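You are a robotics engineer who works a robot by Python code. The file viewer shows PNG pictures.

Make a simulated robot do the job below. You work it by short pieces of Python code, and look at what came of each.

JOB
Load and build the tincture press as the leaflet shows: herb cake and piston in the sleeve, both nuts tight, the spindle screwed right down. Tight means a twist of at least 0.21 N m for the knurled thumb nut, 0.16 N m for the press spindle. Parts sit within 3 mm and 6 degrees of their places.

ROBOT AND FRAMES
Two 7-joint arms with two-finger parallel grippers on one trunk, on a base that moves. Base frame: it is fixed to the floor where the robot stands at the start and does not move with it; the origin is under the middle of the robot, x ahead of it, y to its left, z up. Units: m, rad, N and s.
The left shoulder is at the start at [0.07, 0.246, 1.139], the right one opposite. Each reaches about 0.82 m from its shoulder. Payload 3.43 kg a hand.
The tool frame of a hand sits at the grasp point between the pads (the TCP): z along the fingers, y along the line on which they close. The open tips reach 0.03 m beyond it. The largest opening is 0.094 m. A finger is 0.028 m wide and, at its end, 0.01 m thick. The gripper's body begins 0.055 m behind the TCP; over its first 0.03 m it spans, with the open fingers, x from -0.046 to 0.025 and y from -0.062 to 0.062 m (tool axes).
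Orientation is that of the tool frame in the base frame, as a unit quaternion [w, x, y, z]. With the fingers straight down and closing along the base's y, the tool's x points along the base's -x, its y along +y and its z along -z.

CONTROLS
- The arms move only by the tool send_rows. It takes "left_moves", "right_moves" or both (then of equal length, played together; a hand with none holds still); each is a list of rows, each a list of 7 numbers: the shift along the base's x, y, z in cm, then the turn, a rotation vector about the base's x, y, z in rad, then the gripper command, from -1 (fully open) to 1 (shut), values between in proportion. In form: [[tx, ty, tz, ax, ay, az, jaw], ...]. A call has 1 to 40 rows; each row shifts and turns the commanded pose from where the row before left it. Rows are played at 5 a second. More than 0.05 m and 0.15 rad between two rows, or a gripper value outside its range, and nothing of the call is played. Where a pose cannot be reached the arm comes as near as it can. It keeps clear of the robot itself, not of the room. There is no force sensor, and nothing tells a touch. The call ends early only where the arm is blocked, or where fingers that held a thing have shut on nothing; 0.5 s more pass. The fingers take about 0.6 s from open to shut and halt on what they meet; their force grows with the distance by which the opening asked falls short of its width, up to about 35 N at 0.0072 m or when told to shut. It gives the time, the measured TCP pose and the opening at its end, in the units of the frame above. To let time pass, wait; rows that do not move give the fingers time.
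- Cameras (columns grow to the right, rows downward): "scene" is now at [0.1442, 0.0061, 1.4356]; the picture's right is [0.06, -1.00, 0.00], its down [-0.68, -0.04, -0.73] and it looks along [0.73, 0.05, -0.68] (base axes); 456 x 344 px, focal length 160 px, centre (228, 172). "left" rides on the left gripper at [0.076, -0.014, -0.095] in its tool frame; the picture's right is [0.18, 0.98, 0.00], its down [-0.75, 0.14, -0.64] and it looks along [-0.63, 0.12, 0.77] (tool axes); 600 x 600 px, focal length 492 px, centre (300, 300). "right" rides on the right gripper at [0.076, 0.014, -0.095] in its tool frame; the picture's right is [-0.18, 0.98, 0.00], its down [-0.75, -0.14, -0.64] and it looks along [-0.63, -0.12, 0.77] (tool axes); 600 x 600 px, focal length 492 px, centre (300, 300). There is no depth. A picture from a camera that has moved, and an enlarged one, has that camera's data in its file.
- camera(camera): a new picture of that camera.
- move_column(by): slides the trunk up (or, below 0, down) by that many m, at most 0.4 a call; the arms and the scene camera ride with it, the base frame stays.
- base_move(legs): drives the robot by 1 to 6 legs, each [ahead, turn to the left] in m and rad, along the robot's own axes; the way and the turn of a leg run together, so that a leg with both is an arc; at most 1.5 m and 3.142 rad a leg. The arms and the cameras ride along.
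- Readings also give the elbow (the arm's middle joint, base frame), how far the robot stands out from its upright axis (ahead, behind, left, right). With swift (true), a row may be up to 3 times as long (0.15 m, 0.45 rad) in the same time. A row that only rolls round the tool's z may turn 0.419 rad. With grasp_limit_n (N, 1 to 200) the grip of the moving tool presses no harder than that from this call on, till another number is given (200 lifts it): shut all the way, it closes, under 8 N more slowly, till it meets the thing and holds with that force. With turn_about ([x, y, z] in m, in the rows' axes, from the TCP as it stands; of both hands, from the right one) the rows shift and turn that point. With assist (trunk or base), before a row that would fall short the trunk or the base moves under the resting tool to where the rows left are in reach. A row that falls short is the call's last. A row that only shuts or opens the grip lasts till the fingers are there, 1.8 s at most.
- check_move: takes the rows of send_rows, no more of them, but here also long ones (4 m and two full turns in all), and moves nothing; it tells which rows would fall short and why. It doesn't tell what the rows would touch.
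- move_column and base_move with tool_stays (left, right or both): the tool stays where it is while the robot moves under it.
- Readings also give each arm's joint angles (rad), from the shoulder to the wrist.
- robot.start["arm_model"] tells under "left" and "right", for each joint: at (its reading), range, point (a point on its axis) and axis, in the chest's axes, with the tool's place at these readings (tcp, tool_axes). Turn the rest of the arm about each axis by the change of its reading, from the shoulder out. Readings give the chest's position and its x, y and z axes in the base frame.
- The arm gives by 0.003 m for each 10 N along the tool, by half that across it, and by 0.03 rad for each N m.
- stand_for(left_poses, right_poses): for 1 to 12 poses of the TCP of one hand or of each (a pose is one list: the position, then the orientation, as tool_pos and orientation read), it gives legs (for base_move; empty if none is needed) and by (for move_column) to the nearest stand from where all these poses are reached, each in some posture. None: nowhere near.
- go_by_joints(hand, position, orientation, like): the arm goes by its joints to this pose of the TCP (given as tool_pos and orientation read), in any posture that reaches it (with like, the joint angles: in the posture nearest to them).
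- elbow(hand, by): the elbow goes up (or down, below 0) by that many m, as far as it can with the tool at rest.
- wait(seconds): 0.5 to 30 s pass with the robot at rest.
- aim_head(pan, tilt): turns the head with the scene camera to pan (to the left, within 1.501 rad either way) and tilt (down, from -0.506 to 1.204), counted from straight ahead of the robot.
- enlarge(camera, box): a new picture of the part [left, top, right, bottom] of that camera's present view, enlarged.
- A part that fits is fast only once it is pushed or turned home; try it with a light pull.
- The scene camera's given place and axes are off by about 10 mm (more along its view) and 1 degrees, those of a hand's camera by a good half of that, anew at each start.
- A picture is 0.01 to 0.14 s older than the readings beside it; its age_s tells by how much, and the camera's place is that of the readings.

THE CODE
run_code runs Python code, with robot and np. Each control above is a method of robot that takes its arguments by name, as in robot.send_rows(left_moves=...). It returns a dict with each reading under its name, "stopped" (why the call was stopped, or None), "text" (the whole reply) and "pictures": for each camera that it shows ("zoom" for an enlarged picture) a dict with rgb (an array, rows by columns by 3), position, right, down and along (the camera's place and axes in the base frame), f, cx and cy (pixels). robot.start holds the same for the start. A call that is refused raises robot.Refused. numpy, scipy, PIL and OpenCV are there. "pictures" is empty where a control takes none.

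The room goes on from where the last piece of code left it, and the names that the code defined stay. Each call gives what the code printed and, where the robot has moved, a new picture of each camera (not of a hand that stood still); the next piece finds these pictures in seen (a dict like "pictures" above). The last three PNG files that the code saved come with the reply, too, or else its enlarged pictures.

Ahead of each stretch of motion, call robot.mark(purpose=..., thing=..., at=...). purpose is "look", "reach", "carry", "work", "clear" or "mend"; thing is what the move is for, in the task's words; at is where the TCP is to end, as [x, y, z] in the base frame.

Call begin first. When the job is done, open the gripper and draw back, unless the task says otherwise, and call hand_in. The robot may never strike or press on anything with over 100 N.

Request:
begin()

```text
The code runs in /workdir/runs/start0.
time_s: 0.0
left_tool_pos: [0.4983, 0.1756, 1.1457]
left_orientation: [-0.001, 0.0, 1.0, 0.0]
left_opening: 0.0941
left_joint angles: [2.815, 0.169, 0.347, 1.604, 0.176, -1.532, 0.812]
left_elbow: [0.1892, 0.2832, 1.4031]
right_tool_pos: [0.3829, -0.1812, 1.2184]
right_orientation: [-0.001, 0.0, 1.0, 0.0]
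right_opening: 0.094
right_joint angles: [2.96, 0.648, 0.761, 1.874, 0.049, -1.953, 1.419]
right_elbow: [0.1338, -0.4051, 1.3739]
trunk travel left (down, up): [-0.719, 0.121]
robot x, y, heading: [-0.0014, 0.0011, -0.004]
stands out: [0.559, 0.272, 0.35, 0.483]
chest position: [0.0002, 0.0001, 1.1391]
chest axes: [[1.0, 0.0, -0.0001], [0.0, 1.0, 0.0], [0.0001, 0.0, 1.0]]
head pan, tilt: [0.065, 0.745]
at 0 s; pictures: scene, right, left
```

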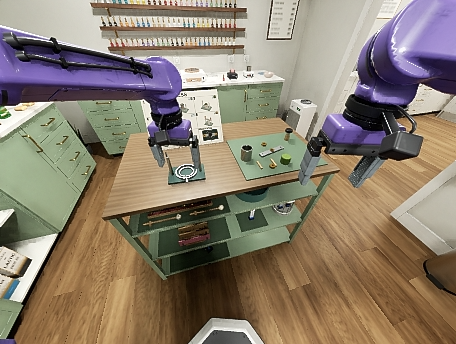

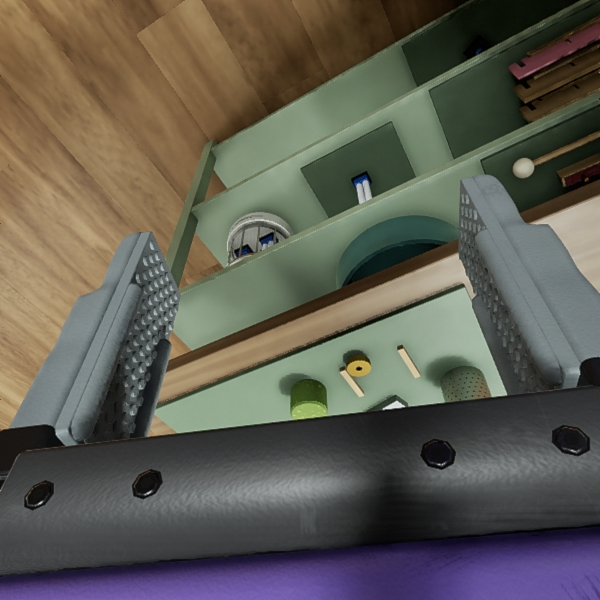

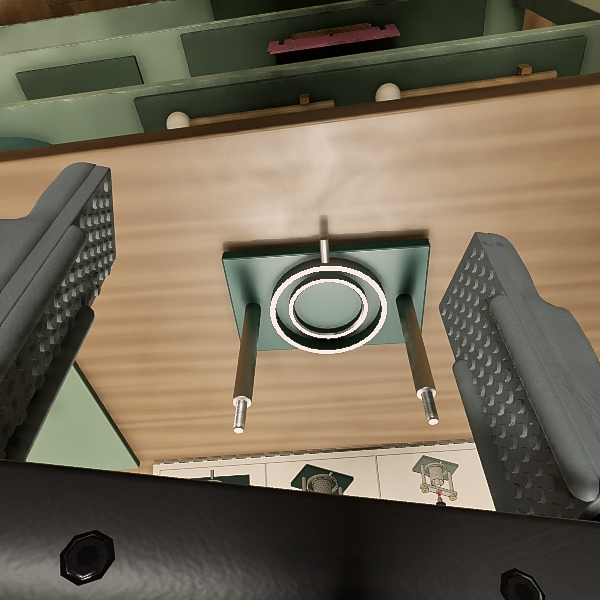

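```python
import json
from PIL import Image
print(robot.start.keys())
print(robot.start['arm_model'])
def save(p,name):
    Image.fromarray(np.asarray(p['rgb']).astype(np.uint8)).save(name)
r=robot.enlarge(camera='scene',box=[160,80,236,150]); save(r['pictures']['zoom'],'a.png')
print(r['text'])
r=robot.enlarge(camera='scene',box=[225,115,310,185]); save(r['pictures']['zoom'],'b.png')
print({k:v for k,v in r['pictures']['zoom'].items() if k!='rgb'})
r=robot.enlarge(camera='scene',box=[150,130,220,195]); save(r['pictures']['zoom'],'c.png')
```

```text
dict_keys(['stopped', 'text', 'time_s', 'left_tool_pos', 'left_orientation', 'left_opening', 'left_joint angles', 'left_elbow', 'right_tool_pos', 'right_orientation', 'right_opening', 'right_joint angles', 'right_elbow', 'trunk travel left (down, up)', 'robot x, y, heading', 'stands out', 'chest position', 'chest axes', 'head pan, tilt', 'pictures', 'arm_model'])
{'left': {'at': [2.81487, 0.16912, 0.34715, 1.60448, 0.17541, -1.5324, 0.8114], 'range': [[-1.15192, 2.96706], [-0.40143, 2.56563], [-2.56563, 2.56563], [0.03491, 2.51327], [-2.86234, 2.86234], [-2.86234, 2.86234], [-3.00197, 3.00197]], 'point': [[0.0699, 0.1771, 0.0001], [0.0699, 0.2463, 0.0001], [0.0973, 0.261, 0.0812], [0.1884, 0.2851, 0.2631], [0.2948, 0.2533, 0.2607], [0.499, 0.1758, 0.1973], [0.499, 0.1758, 0.1423]], 'axis': [[0.0, -1.0, 0.0], [-0.9472, 0.0, 0.3208], [-0.3162, -0.1684, -0.9336], [0.2714, 0.9269, -0.2591], [-0.8979, 0.3408, 0.2786], [-0.6281, -0.5962, 0.5], [-0.0003, 0.0001, 1.0]], 'slides': [False, False, False, False, False, False, False], 'tcp': [0.499, 0.1758, 0.0073], 'tool_axes': [[-1.0, 0.0, -0.0003], [0.0, 1.0, -0.0001], [0.0003, -0.0001, -1.0]]}, 'right': {'at': [2.96008, 0.64699, 0.76027, 1.87466, 0.04939, -1.95302, 1.4193], 'range':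 [[-1.15192, 2.96706], [-0.40143, 2.56563], [-2.56563, 2.56563], [0.03491, 2.51327], [-2.86234, 2.86234], [-2.86234, 2.86234], [-3.00197, 3.00197]], 'point': [[0.0699, -0.177, 0.0001], [0.0699, -0.2462, 0.0001], [0.0824, -0.2986, 0.0683], [0.1349, -0.4045, 0.2356], [0.2218, -0.3412, 0.2635], [0.383, -0.1808, 0.2704], [0.383, -0.1808, 0.2154]], 'axis': [[0.0, -1.0, 0.0], [0.9836, 0.0, -0.1804], [0.144, -0.6028, 0.7848], [-0.599, 0.5782, 0.554], [0.7086, 0.705, 0.0303], [0.8565, -0.1299, -0.4995], [0.0008, 0.0003, -1.0]], 'slides': [False, False, False, False, False, False, False], 'tcp': [0.3831, -0.1808, 0.0804], 'tool_axes': [[-1.0, -0.0007, -0.0008], [-0.0007, 1.0, 0.0003], [0.0008, 0.0003, -1.0]]}}
4.91 times; it has an f, cx and cy of its own
{'position': array([0.1442, 0.0061, 1.4356]), 'right': array([ 0.0644, -0.9979,  0.    ]), 'down': array([-0.6766, -0.0436, -0.735 ]), 'along': array([ 0.7335,  0.0474, -0.678 ]), 'f': 788.8, 'cx': 33.9, 'cy': 280.1, 'age_s': 0.055}
at 0 s; pictures: a.png, b.png, c.png
```

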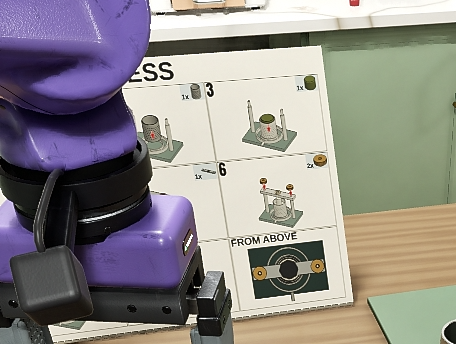

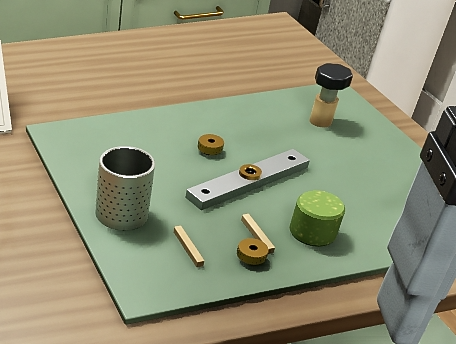

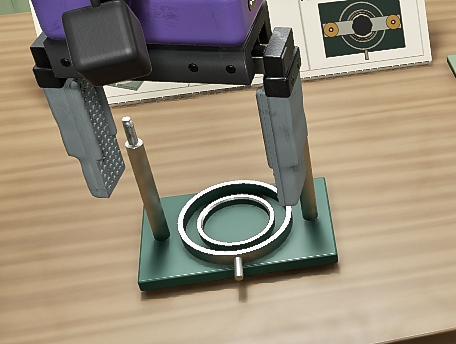

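```python
def zoom(cam,box,name=None,up=1):
    r=robot.enlarge(camera=cam,box=list(box)); p=r['pictures']['zoom']
    if name:
        im=Image.fromarray(np.asarray(p['rgb']).astype(np.uint8))
        if up!=1: im=im.resize((im.width*up,im.height*up),Image.LANCZOS)
        im.save(name)
    return p
z1=zoom('scene',[90,70,350,270],'a.png',2)
z2=zoom('scene',[275,115,351,172],'b.png',2)
z3=zoom('left',[140,400,500,560],'c.png',1)
```

```text
at 0 s; pictures: a.png, b.png, c.png
```

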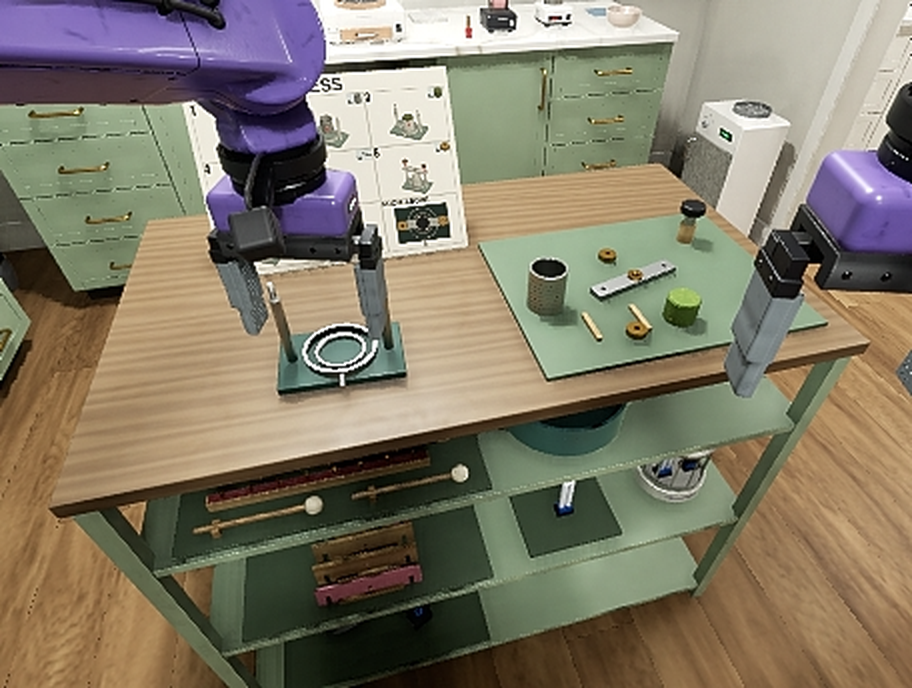

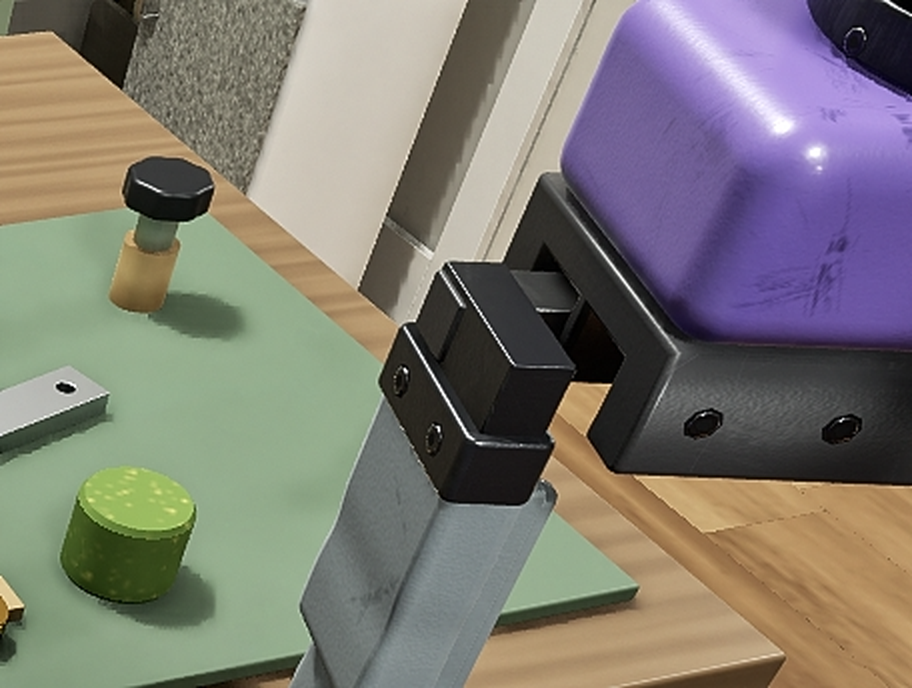

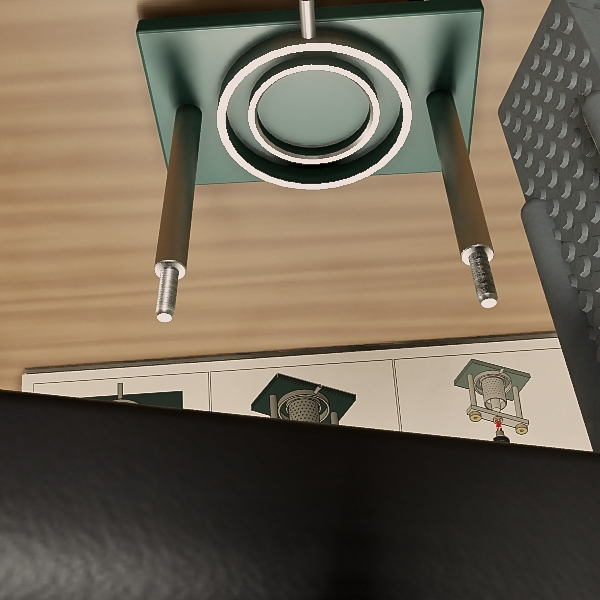

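```python
from scipy.spatial.transform import Rotation as Rot
np.set_printoptions(precision=4,suppress=True)
def ray(p,u,v):
    d=np.array(p['along'])+np.array(p['right'])*(u-p['cx'])/p['f']+np.array(p['down'])*(v-p['cy'])/p['f']
    return np.array(p['position']),d/np.linalg.norm(d)
def onz(p,u,v,z):
    o,d=ray(p,u,v); return o+d*(z-o[2])/d[2]
def tri(*obs):
    A=np.zeros((3,3));b=np.zeros(3);R=[]
    for p,u,v in obs:
        o,d=ray(p,u,v);M=np.eye(3)-np.outer(d,d);A+=M;b+=M@o;R.append((o,M))
    x=np.linalg.solve(A,b)
    return x,np.array([np.linalg.norm(M@(x-o)) for o,M in R])
def proj(p,X):
    d=np.array(X)-np.array(p['position']);z=d@np.array(p['along'])
    return np.stack([p['cx']+p['f']*(d@np.array(p['right']))/z,p['cy']+p['f']*(d@np.array(p['down']))/z],-1)
P0=robot.start['pictures']
zs_base=zoom('scene',[150,130,220,195])
zs_mat=zoom('scene',[225,115,310,185])
L=P0['left'];Rr=P0['right'];S=P0['scene']
print('post top L',tri((zs_base,127,119),(L,433,421)))
print('base front left top',tri((zs_base,138,280),(L,430,246)))
print('base front right top',tri((zs_base,339,253),(L,222,259)))
print('mat back left',tri((zs_mat,27,125),(L,139,467)))
print('mat front left',tri((zs_mat,126,320),(Rr,464,287)))
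print('nut',tri((zs_mat,253,247),(Rr,359,368)))
for u,v in [(50,508),(868,343),(660,166),(150,220)]:
    print(onz(z1,u/2,v/2,0.85))
```

```text
post top L (array([0.6644, 0.2939, 1.0488]), array([0.0007, 0.0007]))
base front left top (array([0.6143, 0.301 , 0.9201]), array([0.0008, 0.0008]))
base front right top (array([0.6607, 0.1413, 0.9153]), array([0.0005, 0.0005]))
mat back left (array([0.9847, 0.0688, 0.9167]), array([0.001, 0.001]))
mat front left (array([ 0.6789, -0.0494,  0.8879]), array([0.0048, 0.0048]))
nut (array([ 0.7672, -0.1784,  0.9105]), array([0.0063, 0.0063]))
[0.4678 0.5464 0.85  ]
[ 0.8353 -0.5611  0.85  ]
[ 1.4733 -0.342   0.85  ]
[1.1377 0.7738 0.85  ]
at 0 s; pictures: 008_zoom.png, 009_zoom.png
```

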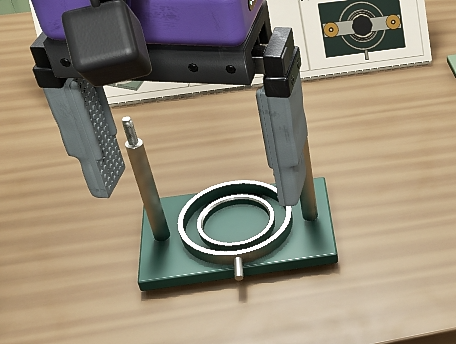

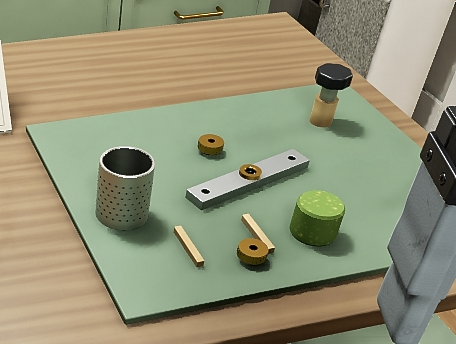

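```python
for u,v in [(50,508),(868,343),(660,166),(150,220)]:
    print('table',onz(z1,u/2,v/2,0.90))
for n,(u,v) in dict(sleeve=(122,213),nutA=(210,147),nutB=(253,256),bar=(249,182),barL=(205,197),barR=(291,163),cake=(314,230),spindle=(321,120),stick1=(189,248),stick2=(258,236)).items():
    print(n,onz(zs_mat,u,v,0.903))
print('base',onz(zs_base,237,228,0.915))
print('leaflet',onz(z1,468/2,247/2,0.9),onz(z1,258/2,274/2,0.9))
for u,v in [(548,378),(828,322),(480,242),(700,212)]:
    print('mat',onz(z1,u/2,v/2,0.903))
z=zoom('scene',[232,135,272,165],'a.png',2)
z=zoom('scene',[255,140,295,172],'b.png',2)
z=zoom('right',[140,270,520,450],'c.png',2)
```

```text
table [0.4402 0.5002 0.9   ]
table [ 0.7763 -0.5127  0.9   ]
table [ 1.3598 -0.3123  0.9   ]
table [1.0528 0.7082 0.9   ]
sleeve [ 0.835  -0.0461  0.903 ]
nutA [ 0.973  -0.1554  0.903 ]
nutB [ 0.7715 -0.1795  0.903 ]
bar [ 0.9025 -0.193   0.903 ]
barL [ 0.8703 -0.1398  0.903 ]
barR [ 0.9446 -0.248   0.903 ]
cake [ 0.8186 -0.2505  0.903 ]
spindle [ 1.0449 -0.3031  0.903 ]
stick1 [ 0.78   -0.1147  0.903 ]
stick2 [ 0.8045 -0.1893  0.903 ]
base [0.6873 0.2378 0.915 ]
leaflet [0.9963 0.0892 0.9   ] [0.8896 0.4351 0.9   ]
mat [ 0.6719 -0.0469  0.903 ]
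mat [ 0.8178 -0.4707  0.903 ]
mat [1.0096 0.0685 0.903 ]
mat [ 1.1471 -0.3531  0.903 ]
at 0 s; pictures: a.png, b.png, c.png
```

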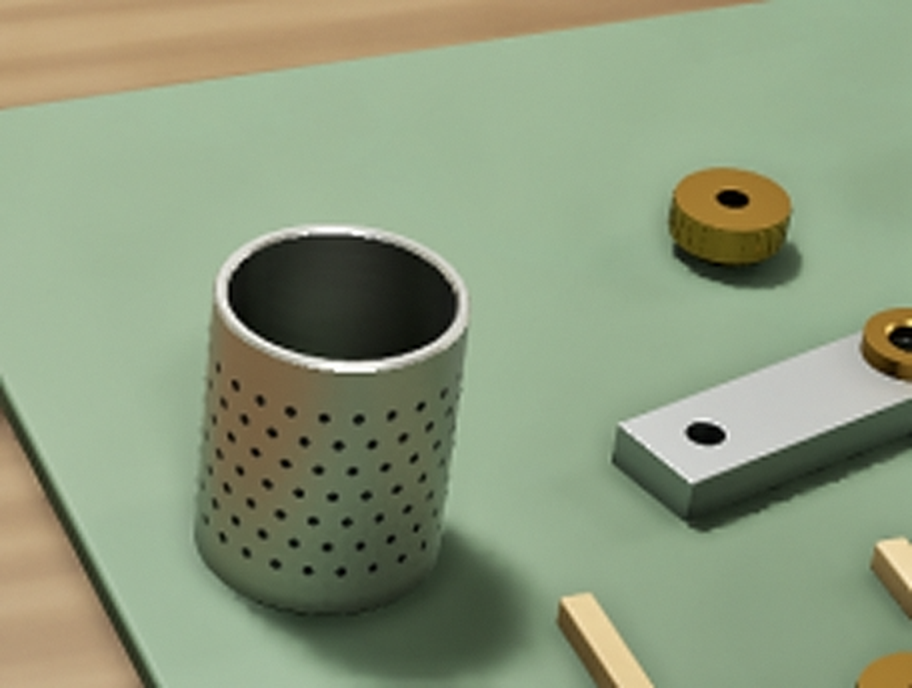

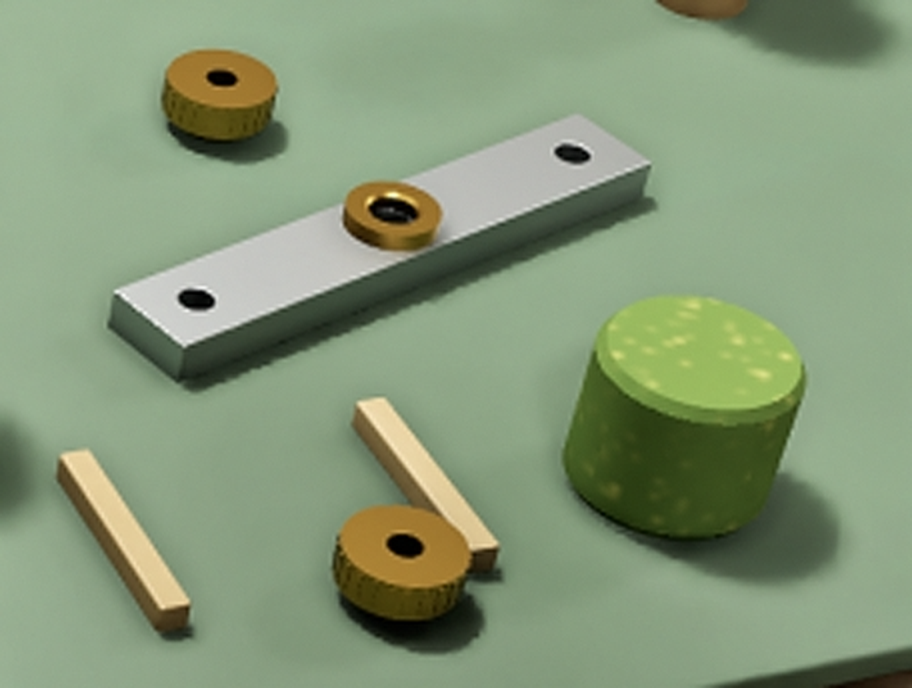

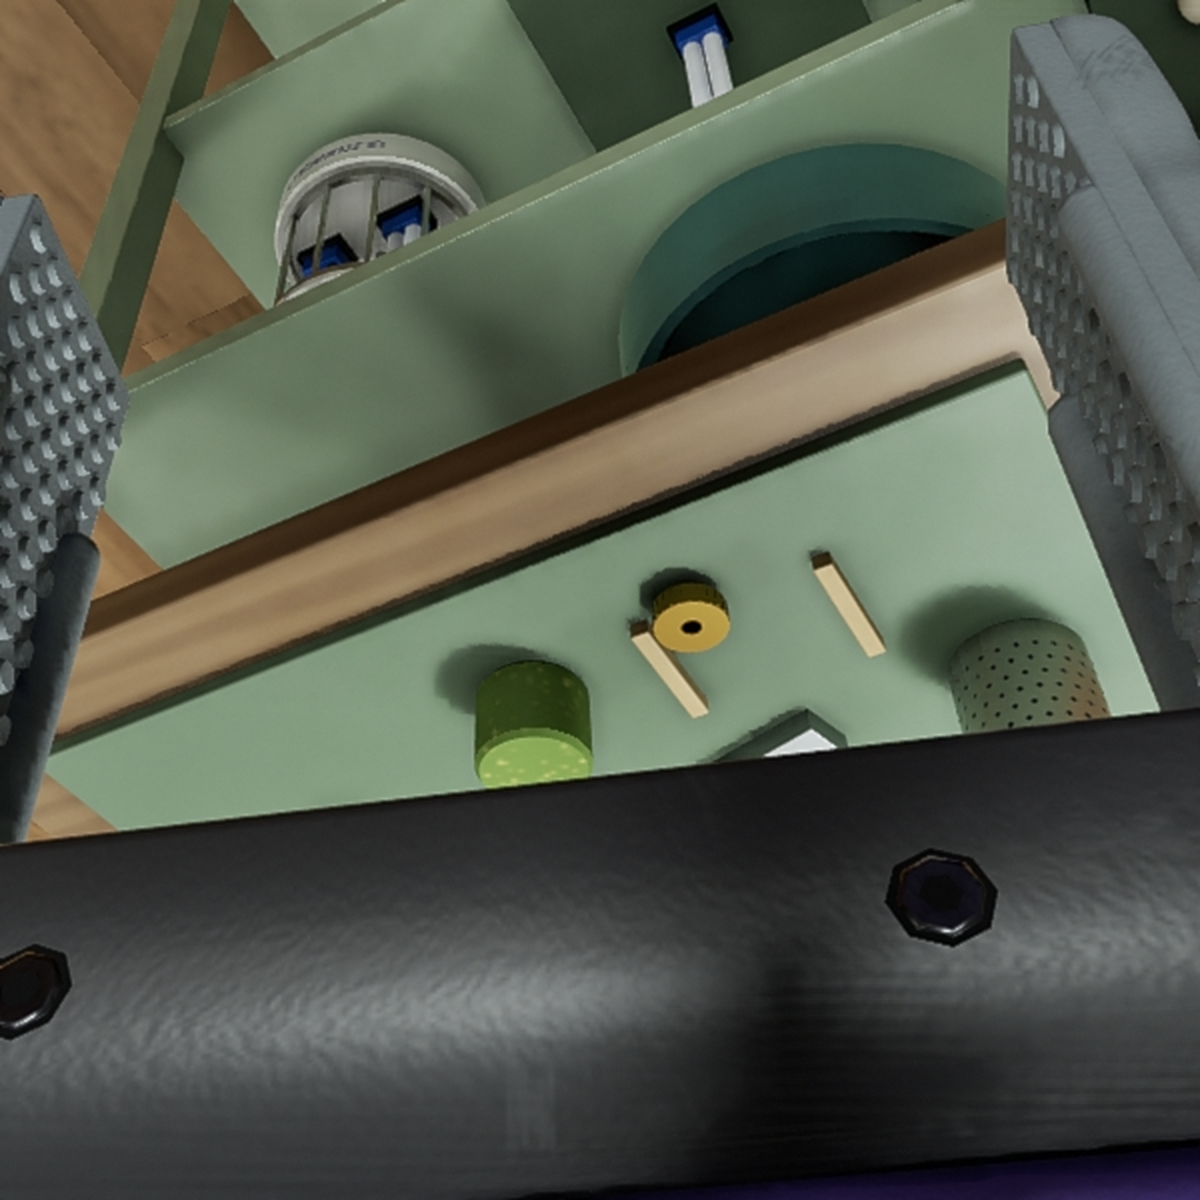

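```python
from scipy.spatial.transform import Slerp
def q2R(q): return Rot.from_quat([q[1],q[2],q[3],q[0]])
def R2q(R):
    x,y,z,w=R.as_quat(); return [float(w),float(x),float(y),float(z)]
RD=q2R([0,0,1,0])
def down(yaw,tilt=0.0):
    # yaw: heading in which the hand camera looks; tilt: fingers lean toward that heading
    return Rot.from_euler('z',yaw)*Rot.from_euler('y',-tilt)*RD
state=dict(robot.start)
cmd={h:[np.array(state[h+'_tool_pos'],float),RD,-1.0] for h in('left','right')}
def upd(r):
    for k,v in r.items():
        if k not in('pictures',): state[k]=v
def meas(h): return np.array(state[h+'_tool_pos'],float),q2R(state[h+'_orientation'])
def plan(h,wps,v=0.04,w=0.12,n=None,ease=True,blend=0.0):
    """wps: list of (pos,Rot,jaw); rows along the polyline (corners rounded by blend), eased at both ends"""
    P=[cmd[h][0]]+[np.array(a[0],float) for a in wps]; Rs=[cmd[h][1]]+[a[1] for a in wps]; J=[cmd[h][2]]+[a[2] for a in wps]
    T=[0]
    for i in range(1,len(P)):
        T.append(T[-1]+max(np.linalg.norm(P[i]-P[i-1])/v,(Rs[i]*Rs[i-1].inv()).magnitude()/w,1e-3))
    T=np.array(T);P=np.array(P);sl=Slerp(T,Rot.concatenate(Rs))
    if n is None: n=max(1,int(np.ceil(T[-1]+(1.2 if ease else 0))))
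    wt=np.ones(n)
    if ease and n>=3: wt[0]=0.5;wt[-1]=0.4
    s=np.concatenate([[0],np.cumsum(wt)])/wt.sum()*T[-1]; s[-1]=T[-1]
    def pos(t): return np.array([np.interp(t,T,P[:,k]) for k in range(3)])
    def posb(t):
        b=min(blend/v,t,T[-1]-t)
        return pos(t) if b<=0 else np.mean([pos(x) for x in np.linspace(t-b,t+b,11)],0)
    ps=[posb(t) for t in s];rs=sl(s);rows=[]
    for i in range(1,n+1):
        rows.append([*((ps[i]-ps[i-1])*100),*((rs[i]*rs[i-1].inv()).as_rotvec()),float(np.clip(np.interp(s[i],T,J),-1,1))])
    return [[float(x) for x in r] for r in rows]
def apply_rows(h,rows):
    for r in rows:
        cmd[h][0]=cmd[h][0]+np.array(r[:3])/100; cmd[h][1]=Rot.from_rotvec(r[3:6])*cmd[h][1]; cmd[h][2]=r[6]
LOG=[]
def send(left=None,right=None,quiet=False,**kw):
    a={}
    if left is not None:a['left_moves']=left
    if right is not None:a['right_moves']=right
    r=robot.send_rows(**a,**kw);upd(r)
    for h,rows in(('left',left),('right',right)):
        if rows is None: continue
        apply_rows(h,rows);p,R=meas(h)
        e=(p-cmd[h][0])*1000;er=(R*cmd[h][1].inv()).as_rotvec()
        LOG.append((h,state['time_s'],p,R,cmd[h][0].copy(),cmd[h][1],state[h+'_opening']))
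        if not quiet: print(h,'t',state['time_s'],'pos',p,'err mm',e.round(1),'rot err',er.round(4),'open',state[h+'_opening'],'q',state.get(h+'_joint angles'))
    if r['stopped']: print('STOPPED',r['stopped'],r['text'])
    return r
def jaw(o): return float(np.clip(1-2*o/0.094,-1,1))
th=np.radians(18.4);U=np.array([np.cos(th),np.sin(th),0]);V=np.array([-np.sin(th),np.cos(th),0]);Z=np.array([0,0,1.])
RL=down(np.radians(-82),np.radians(25))
lr=plan('left',[([0.45,0.22,1.11],RL,-1)])
rr=plan('right',[([0.39,-0.34,1.19],RD,-1)],n=len(lr))
print(len(lr),robot.check_move(left_moves=lr,right_moves=rr)['text'])
q=R2q(down(th))
poses=[[0.668,0.295,1.05]+q,[0.687,0.238,1.15]+q,[0.687,0.238,0.97]+q,[1.045,-0.303,0.96]+q,[1.045,-0.303,1.06]+q,[0.77,-0.18,0.93]+q,[0.97,-0.155,0.93]+q]
print(robot.stand_for(right_poses=poses)['text'])
z=zoom('scene',[150,240,300,344],'a.png',2)
```

```text
14 every row is in reach
legs: [[0.0, -0.464], [0.3354, 0.0], [0.0, 1.511]]
by: 0.1
at 0 s; pictures: scene, a.png
```

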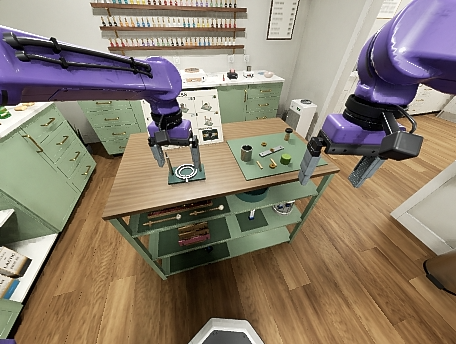

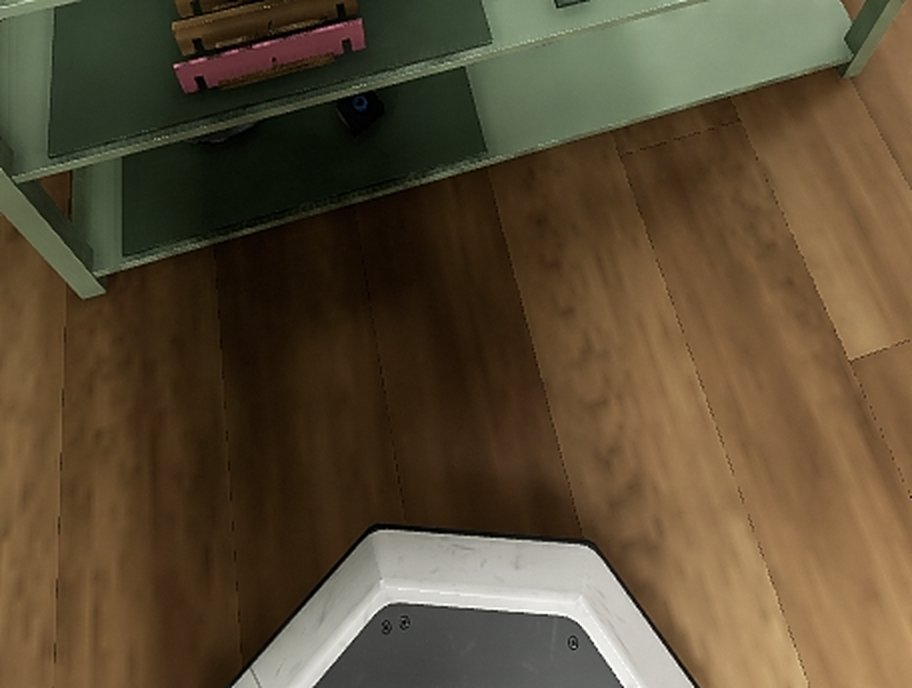

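```python
for uv in[(375,525),(595,541),(232,686),(697,686)]:
    print([onz(z,uv[0]/2,uv[1]/2,h) for h in(0.1,0.3)])
print('legs',onz(z,105/2,293/2,0)@U,onz(z,856/2,77/2,0)@U)
AM=robot.start['arm_model']
def fk(h,q,allpts=False):
    m=AM[h];Rc=np.eye(3);tc=np.zeros(3);pts=[];axs=[]
    for i in range(7):
        a=np.array(m['axis'][i]);a=a/np.linalg.norm(a);p=np.array(m['point'][i])
        pts.append(Rc@p+tc);axs.append(Rc@a)
        Ri=Rot.from_rotvec(a*(q[i]-m['at'][i])).as_matrix();ti=p-Ri@p
        tc=Rc@ti+tc;Rc=Rc@Ri
    P=Rc@np.array(m['tcp'])+tc;Rt=Rc@np.array(m['tool_axes']).T
    return (P,Rt,np.array(pts),np.array(axs)) if allpts else (P,Rt)
from scipy.optimize import least_squares
def ik(h,P,R,q0,wreg=0.003):
    rg=np.array(AM[h]['range']);Rm=R.as_matrix()
    def f(q):
        p,r=fk(h,q);return np.concatenate([p-P,0.3*Rot.from_matrix(r@Rm.T).as_rotvec(),wreg*(q-q0)])
    s=least_squares(f,np.clip(q0,rg[:,0]+1e-3,rg[:,1]-1e-3),bounds=(rg[:,0],rg[:,1]))
    return s.x,np.linalg.norm(s.fun[:6])
tg=dict(postL=[0.668,0.295,1.05],presshi=[0.687,0.238,1.16],presslo=[0.687,0.238,0.97],spin=[1.045,-0.303,0.97],spinhi=[1.045,-0.303,1.04],nutB=[0.77,-0.18,0.93],nutA=[0.97,-0.155,0.93])
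for (u,v,hd,dz) in[(0.24,-0.15,20,0),(0.24,-0.15,20,0.06),(0.25,-0.16,25,0.0)]:
    pos=U*u+V*v+Z*(1.139+dz);Rb=Rot.from_euler('z',th+np.radians(hd));print(u,v,hd,dz,pos)
    for n,p in tg.items():
        q,e=ik('right',Rb.inv().apply(np.array(p)-pos),Rb.inv()*down(th),np.array([2.4,0.7,0.7,1.3,0.0,-1.9,1.4]))
        print('  ',n,q.round(2),round(e,4))
```

```text
[array([0.2585, 0.1149, 0.1   ]), array([0.2414, 0.0986, 0.3   ])]
[array([ 0.2609, -0.1085,  0.1   ]), array([ 0.2434, -0.0913,  0.3   ])]
[array([0.1387, 0.2327, 0.1   ]), array([0.1395, 0.1988, 0.3   ])]
[array([ 0.1666, -0.201 ,  0.1   ]), array([ 0.1633, -0.17  ,  0.3   ])]
legs 0.5931510087680139 0.5949574510786639
0.24 -0.15 20 0 [ 0.2751 -0.0666  1.139 ]
   postL [ 2.26 -0.09  0.85  1.17 -0.14 -1.55  1.65] 0.0
   presshi [ 2.47  0.07  0.88  1.25  0.01 -1.79  1.69] 0.0
   presslo [ 2.23  0.08  0.79  1.5  -0.4  -1.27  1.63] 0.0001
   spin [ 2.38  1.29  0.53  1.06 -0.73 -1.75  0.53] 0.0001
   spinhi [ 2.48  1.24  0.57  1.   -0.65 -1.97  0.62] 0.0001
   nutB [ 2.2   1.96  0.96  2.38 -1.   -2.14  1.57] 0.0001
   nutA [ 2.37  1.24  0.53  1.53 -0.86 -1.56  0.94] 0.0001
0.24 -0.15 20 0.06 [ 0.2751 -0.0666  1.199 ]
   postL [ 2.18 -0.1   0.81  1.23 -0.25 -1.4   1.63] 0.0
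   presshi [ 2.41  0.1   0.86  1.38 -0.13 -1.6   1.66] 0.0
   presslo [ 2.12  0.05  0.75  1.49 -0.5  -1.14  1.61] 0.0001
   spin [ 2.23  1.27  0.49  1.05 -0.73 -1.54  0.43] 0.0001
   spinhi [ 2.4   1.28  0.54  1.05 -0.72 -1.78  0.54] 0.0001
   nutB [ 2.97  0.76 -0.48  2.34 -1.04 -0.68  0.97] 0.0002
   nutA [ 2.23  1.19  0.49  1.5  -0.91 -1.35  0.85] 0.0001
0.25 -0.16 25 0.0 [ 0.2877 -0.0729  1.139 ]
   postL [ 2.31 -0.    0.82  1.3  -0.17 -1.5   1.71] 0.0
   presshi [ 2.53  0.16  0.85  1.37 -0.01 -1.75  1.75] 0.0
   presslo [ 2.27  0.16  0.76  1.61 -0.43 -1.23  1.69] 0.0001
   spin [ 2.44  1.6   0.79  1.21 -0.95 -2.03  0.73] 0.0001
   spinhi [ 2.57  1.54  0.82  1.17 -0.82 -2.28  0.87] 0.0001
   nutB [ 2.11  2.15  1.08  2.47 -0.98 -2.22  1.6 ] 0.0001
   nutA [ 2.4   1.55  0.67  1.66 -0.99 -1.82  1.11] 0.0001
at 0 s; pictures: none, as the robot has not moved
```

```python
PICS={}
def snap(name,cam,box=None,file=None,up=1):
    r=robot.camera(camera=cam) if box is None else robot.enlarge(camera=cam,box=[float(b) for b in box])
    p=dict(r['pictures'][cam if box is None else 'zoom']);p['cam']=cam
    p['L']=meas('left');p['R']=meas('right');p['cmdR']=(cmd['right'][0].copy(),cmd['right'][1]);p['cmdL']=(cmd['left'][0].copy(),cmd['left'][1])
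    PICS[name]=p
    if file:
        im=Image.fromarray(np.asarray(p['rgb']).astype(np.uint8))
        if up!=1: im=im.resize((int(im.width*up),int(im.height*up)),Image.LANCZOS)
        im.save(file)
    return p
snap('L0','left',[210,205,450,445])
robot.mark(purpose='look',thing='leaflet',at=[0.45,0.22,1.11])
r=send(left=lr,right=rr)
print(r['text'])
snap('S1a','scene',[135,80,235,155],'a.png',2);snap('S1b','scene',[220,110,335,190],'b.png',2)
```

```text
left t 3.5 pos [0.4506 0.2208 1.1094] err mm [ 0.6  0.8 -0.6] rot err [ 0.0007 -0.0002 -0.0033] open 0.0941 q [2.676, 1.052, 0.709, 1.955, -0.34, -1.478, -0.384]
right t 3.5 pos [ 0.3938 -0.3394  1.1901] err mm [3.8 0.6 0.1] rot err [0.    0.002 0.   ] open 0.094 q [2.78, 1.196, 0.916, 1.895, -0.072, -2.478, 1.621]
time_s: 3.5
left_tool_pos: [0.4506, 0.2208, 1.1094]
left_orientation: [0.163, 0.642, 0.736, -0.142]
left_opening: 0.0941
left_joint angles: [2.676, 1.052, 0.709, 1.955, -0.34, -1.478, -0.384]
left_elbow: [0.1609, 0.4868, 1.2732]
right_tool_pos: [0.3938, -0.3394, 1.1901]
right_orientation: [-0.001, 0.0, 1.0, 0.0]
right_opening: 0.094
right_joint angles: [2.78, 1.196, 0.916, 1.895, -0.072, -2.478, 1.621]
right_elbow: [0.1317, -0.506, 1.2521]
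left joints allow a turn about the tool's z of: [2.793, -3.665]
right joints allow a turn about the tool's z of: [1.396, -4.887]
trunk travel left (down, up): [-0.719, 0.121]
robot x, y, heading: [-0.0014, 0.0011, -0.004]
stands out: [0.514, 0.272, 0.567, 0.582]
chest position: [0.0002, 0.0001, 1.1395]
chest axes: [[1.0, 0.0, -0.0001], [0.0, 1.0, 0.0], [0.0001, 0.0, 1.0]]
head pan, tilt: [0.065, 0.745]
at 4 s; pictures: scene, right, left, a.png, b.png
```

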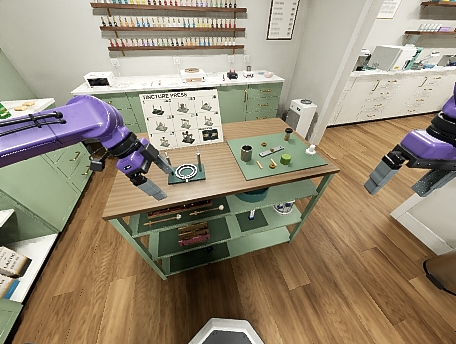

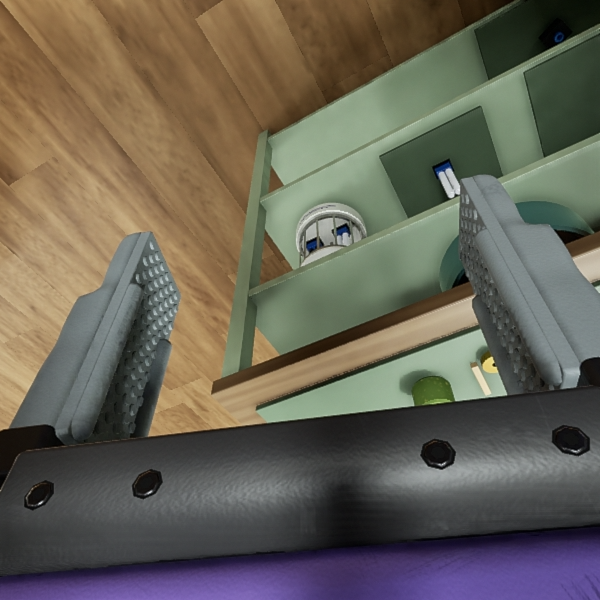

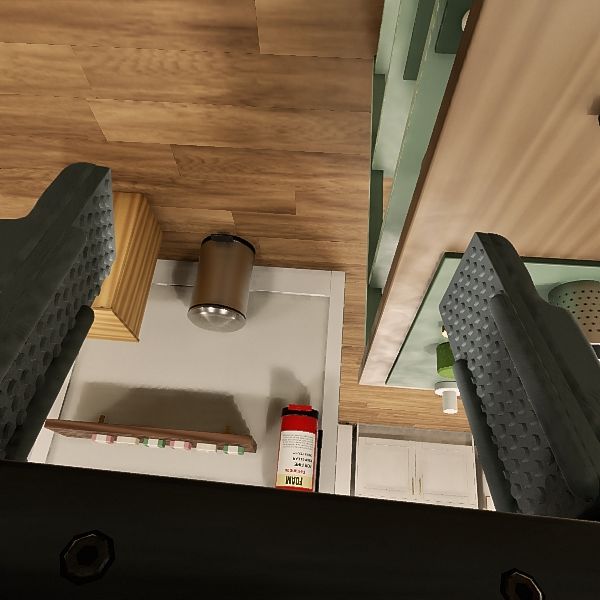

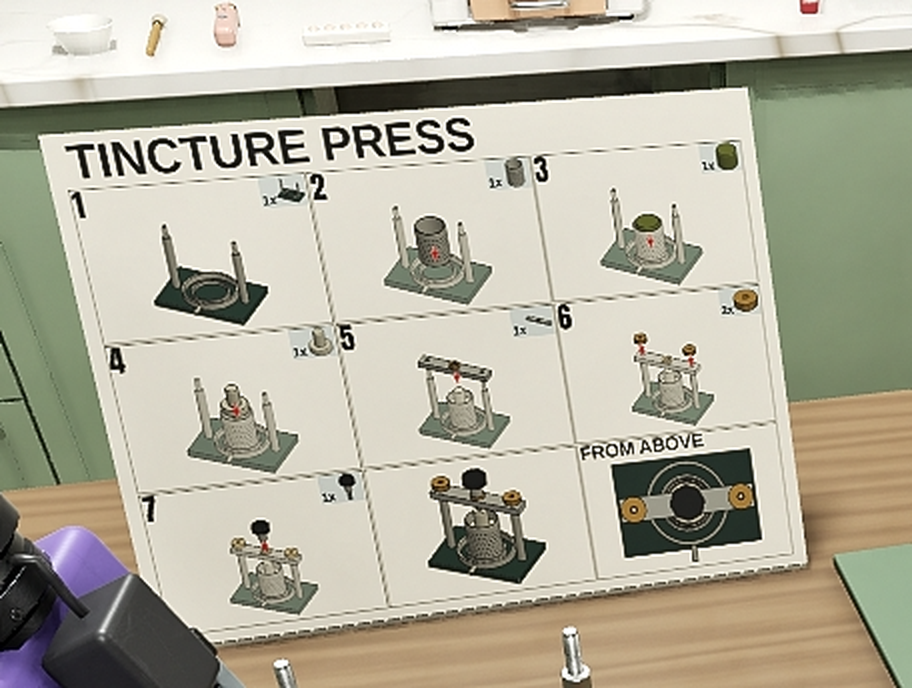

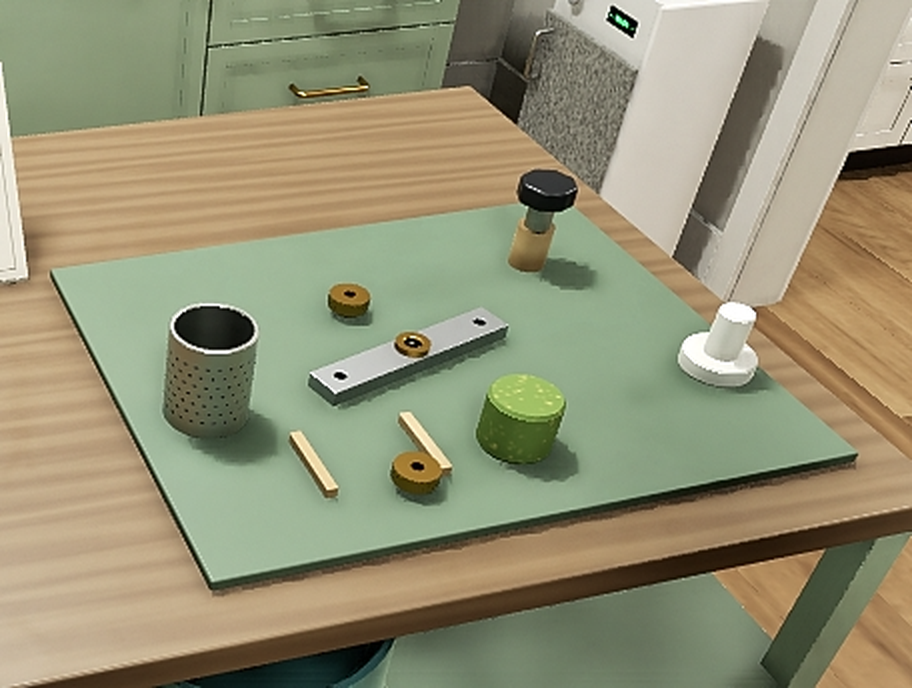

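```python
print(onz(PICS['S1b'],717/2,367/2,0.903))
snap('S1c','scene',[155,138,225,191]);snap('S1d','scene',[225,125,295,178]);snap('S1e','scene',[265,120,335,173])
goal=U*0.23+V*(-0.155);a=np.arctan2(goal[1],goal[0]);d=np.linalg.norm(goal);hd=th+np.radians(20)
Rb=Rot.from_euler('z',hd);at=goal+Rb.apply([0.39,-0.34,1.27])
robot.mark(purpose='reach',thing='sleeve',at=[float(x) for x in at])
r=robot.move_column(by=0.08);upd(r);print(r['stopped'])
r=robot.base_move(legs=[[0,float(a)],[float(d),0],[0,float(hd-a)]]);upd(r);print(r['text'])
```

```text
[ 0.9086 -0.4089  0.903 ]
None
time_s: 10.5
left_tool_pos: [0.4791, 0.3832, 1.19]
left_orientation: [0.202, 0.354, 0.91, -0.078]
left_opening: 0.0941
left_joint angles: [2.677, 1.051, 0.709, 1.953, -0.337, -1.48, -0.384]
left_elbow: [0.0861, 0.4056, 1.3506]
right_tool_pos: [0.7907, -0.0852, 1.2712]
right_orientation: [0.0, -0.339, 0.941, 0.0]
right_opening: 0.094
right_joint angles: [2.784, 1.194, 0.913, 1.894, -0.07, -2.478, 1.62]
right_elbow: [0.6944, -0.3808, 1.3339]
trunk travel left (down, up): [-0.798, 0.042]
robot x, y, heading: [0.2694, -0.0737, 0.695]
stands out: [0.514, 0.272, 0.567, 0.582]
chest position: [0.272, -0.0739, 1.2196]
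chest axes: [[0.7706, 0.6373, 0.0], [-0.6373, 0.7706, 0.0003], [0.0002, -0.0002, 1.0]]
head pan, tilt: [0.065, 0.745]
at 10 s; pictures: scene, right, left, 022_zoom.png, 023_zoom.png, 024_zoom.png
```

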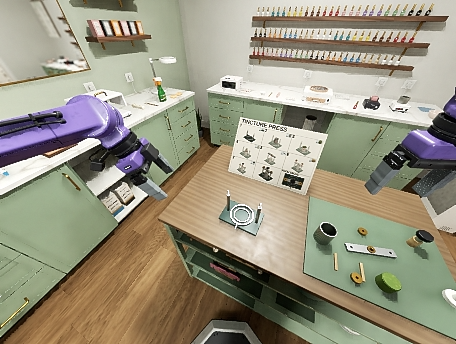

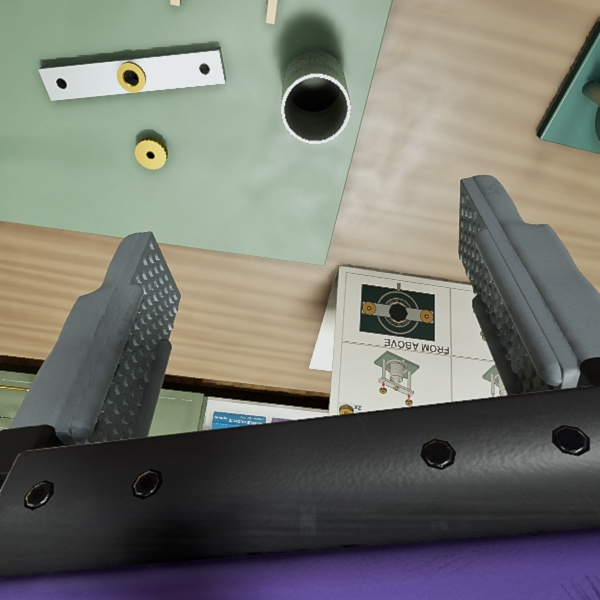

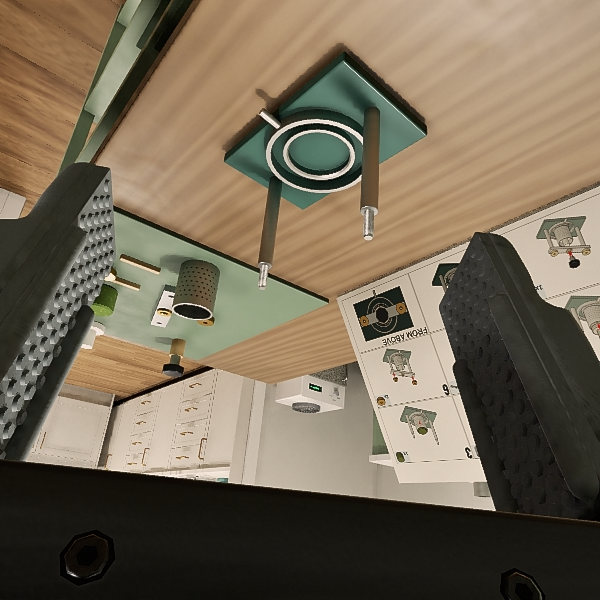

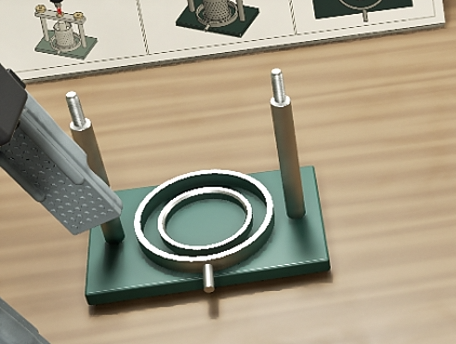

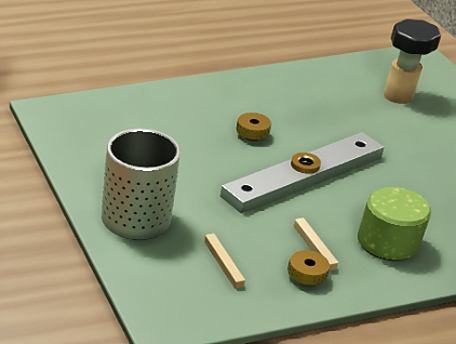

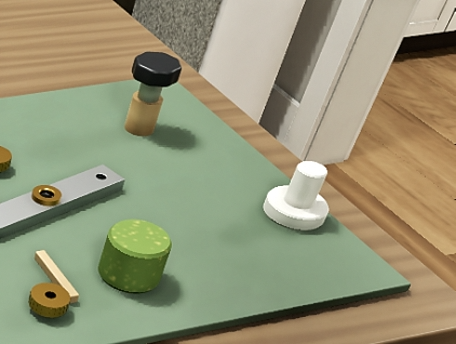

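```python
def sync(h,R=None):
    p,Rm=meas(h);cmd[h][0]=p;cmd[h][1]=Rm if R is None else R
HD=np.arctan2(0.6373,0.7706);print(HD)
sync('left');sync('right',down(HD))
snap('x','scene',[232,115,292,160],'a.png',2.5);snap('x','scene',[268,125,328,170],'b.png',2.5);snap('x','scene',[226,145,310,200],'c.png',2.5)
```

```text
0.6909995450733801
at 10 s; pictures: a.png, b.png, c.png
```

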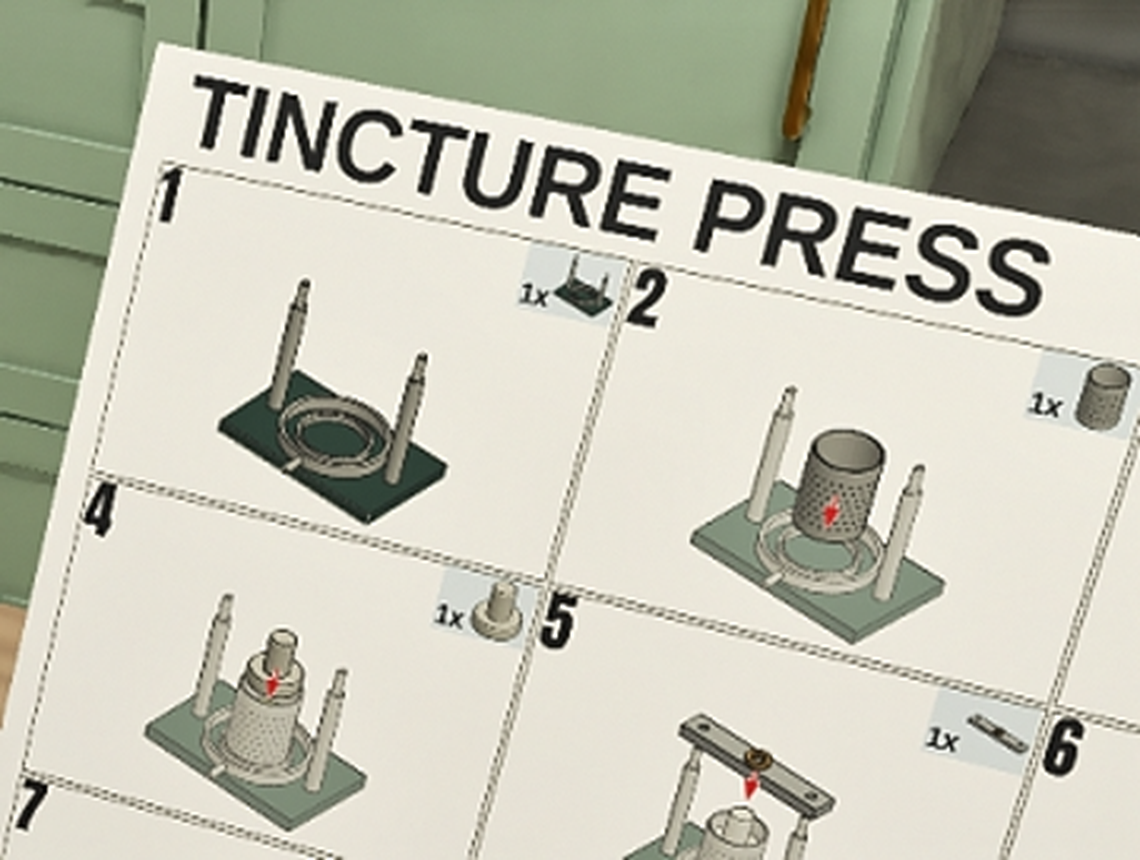

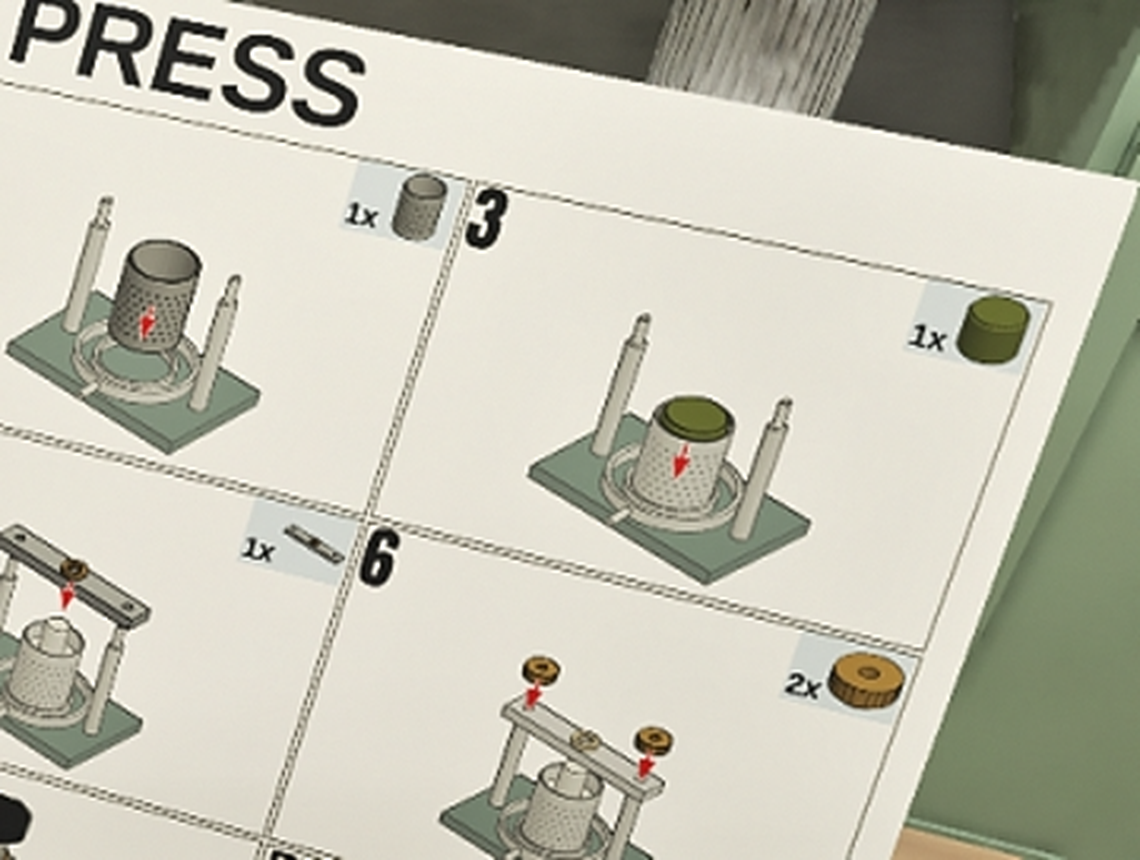

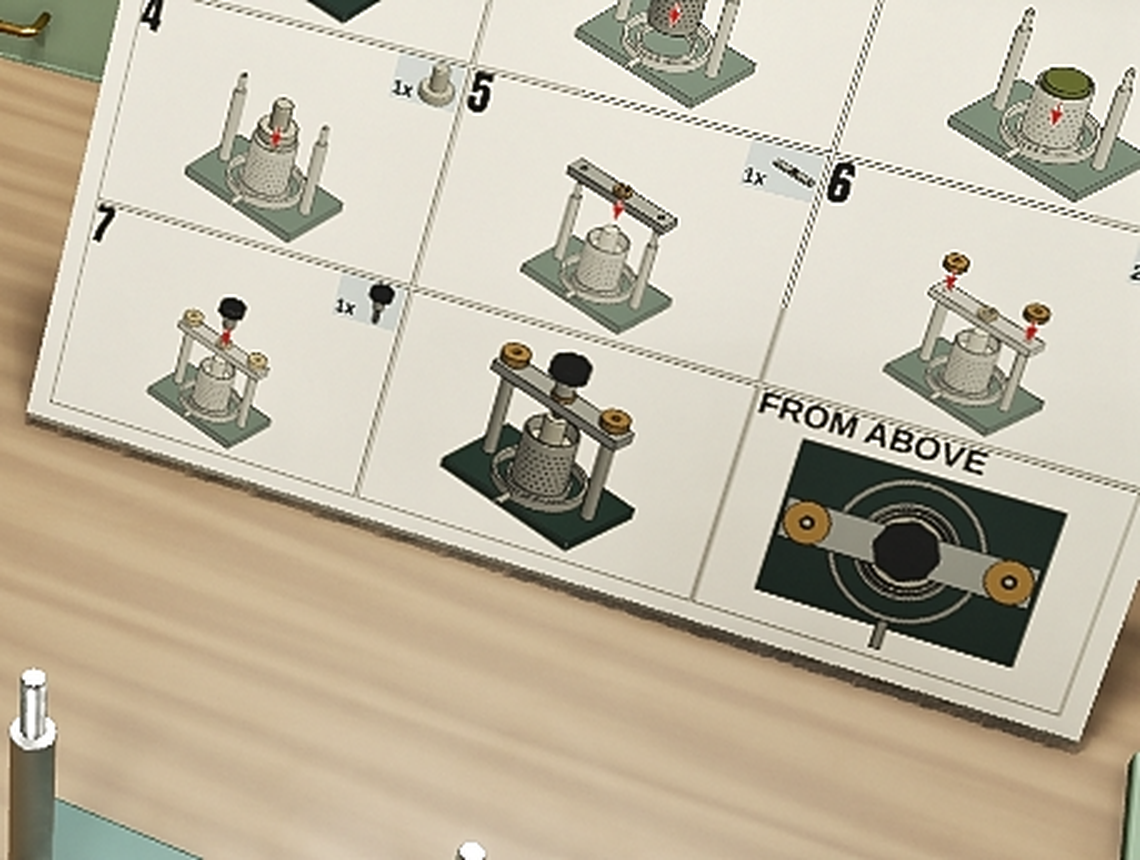

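```python
snap('S2a','scene',[205,182,281,239],'a.png',2);snap('S2b','scene',[305,212,401,284],'b.png',2);snap('S2c','scene',[340,222,456,310],'c.png',2)
snap('S2','scene');snap('L2','left');snap('R2','right')
```

```text
at 10 s; pictures: a.png, b.png, c.png
```

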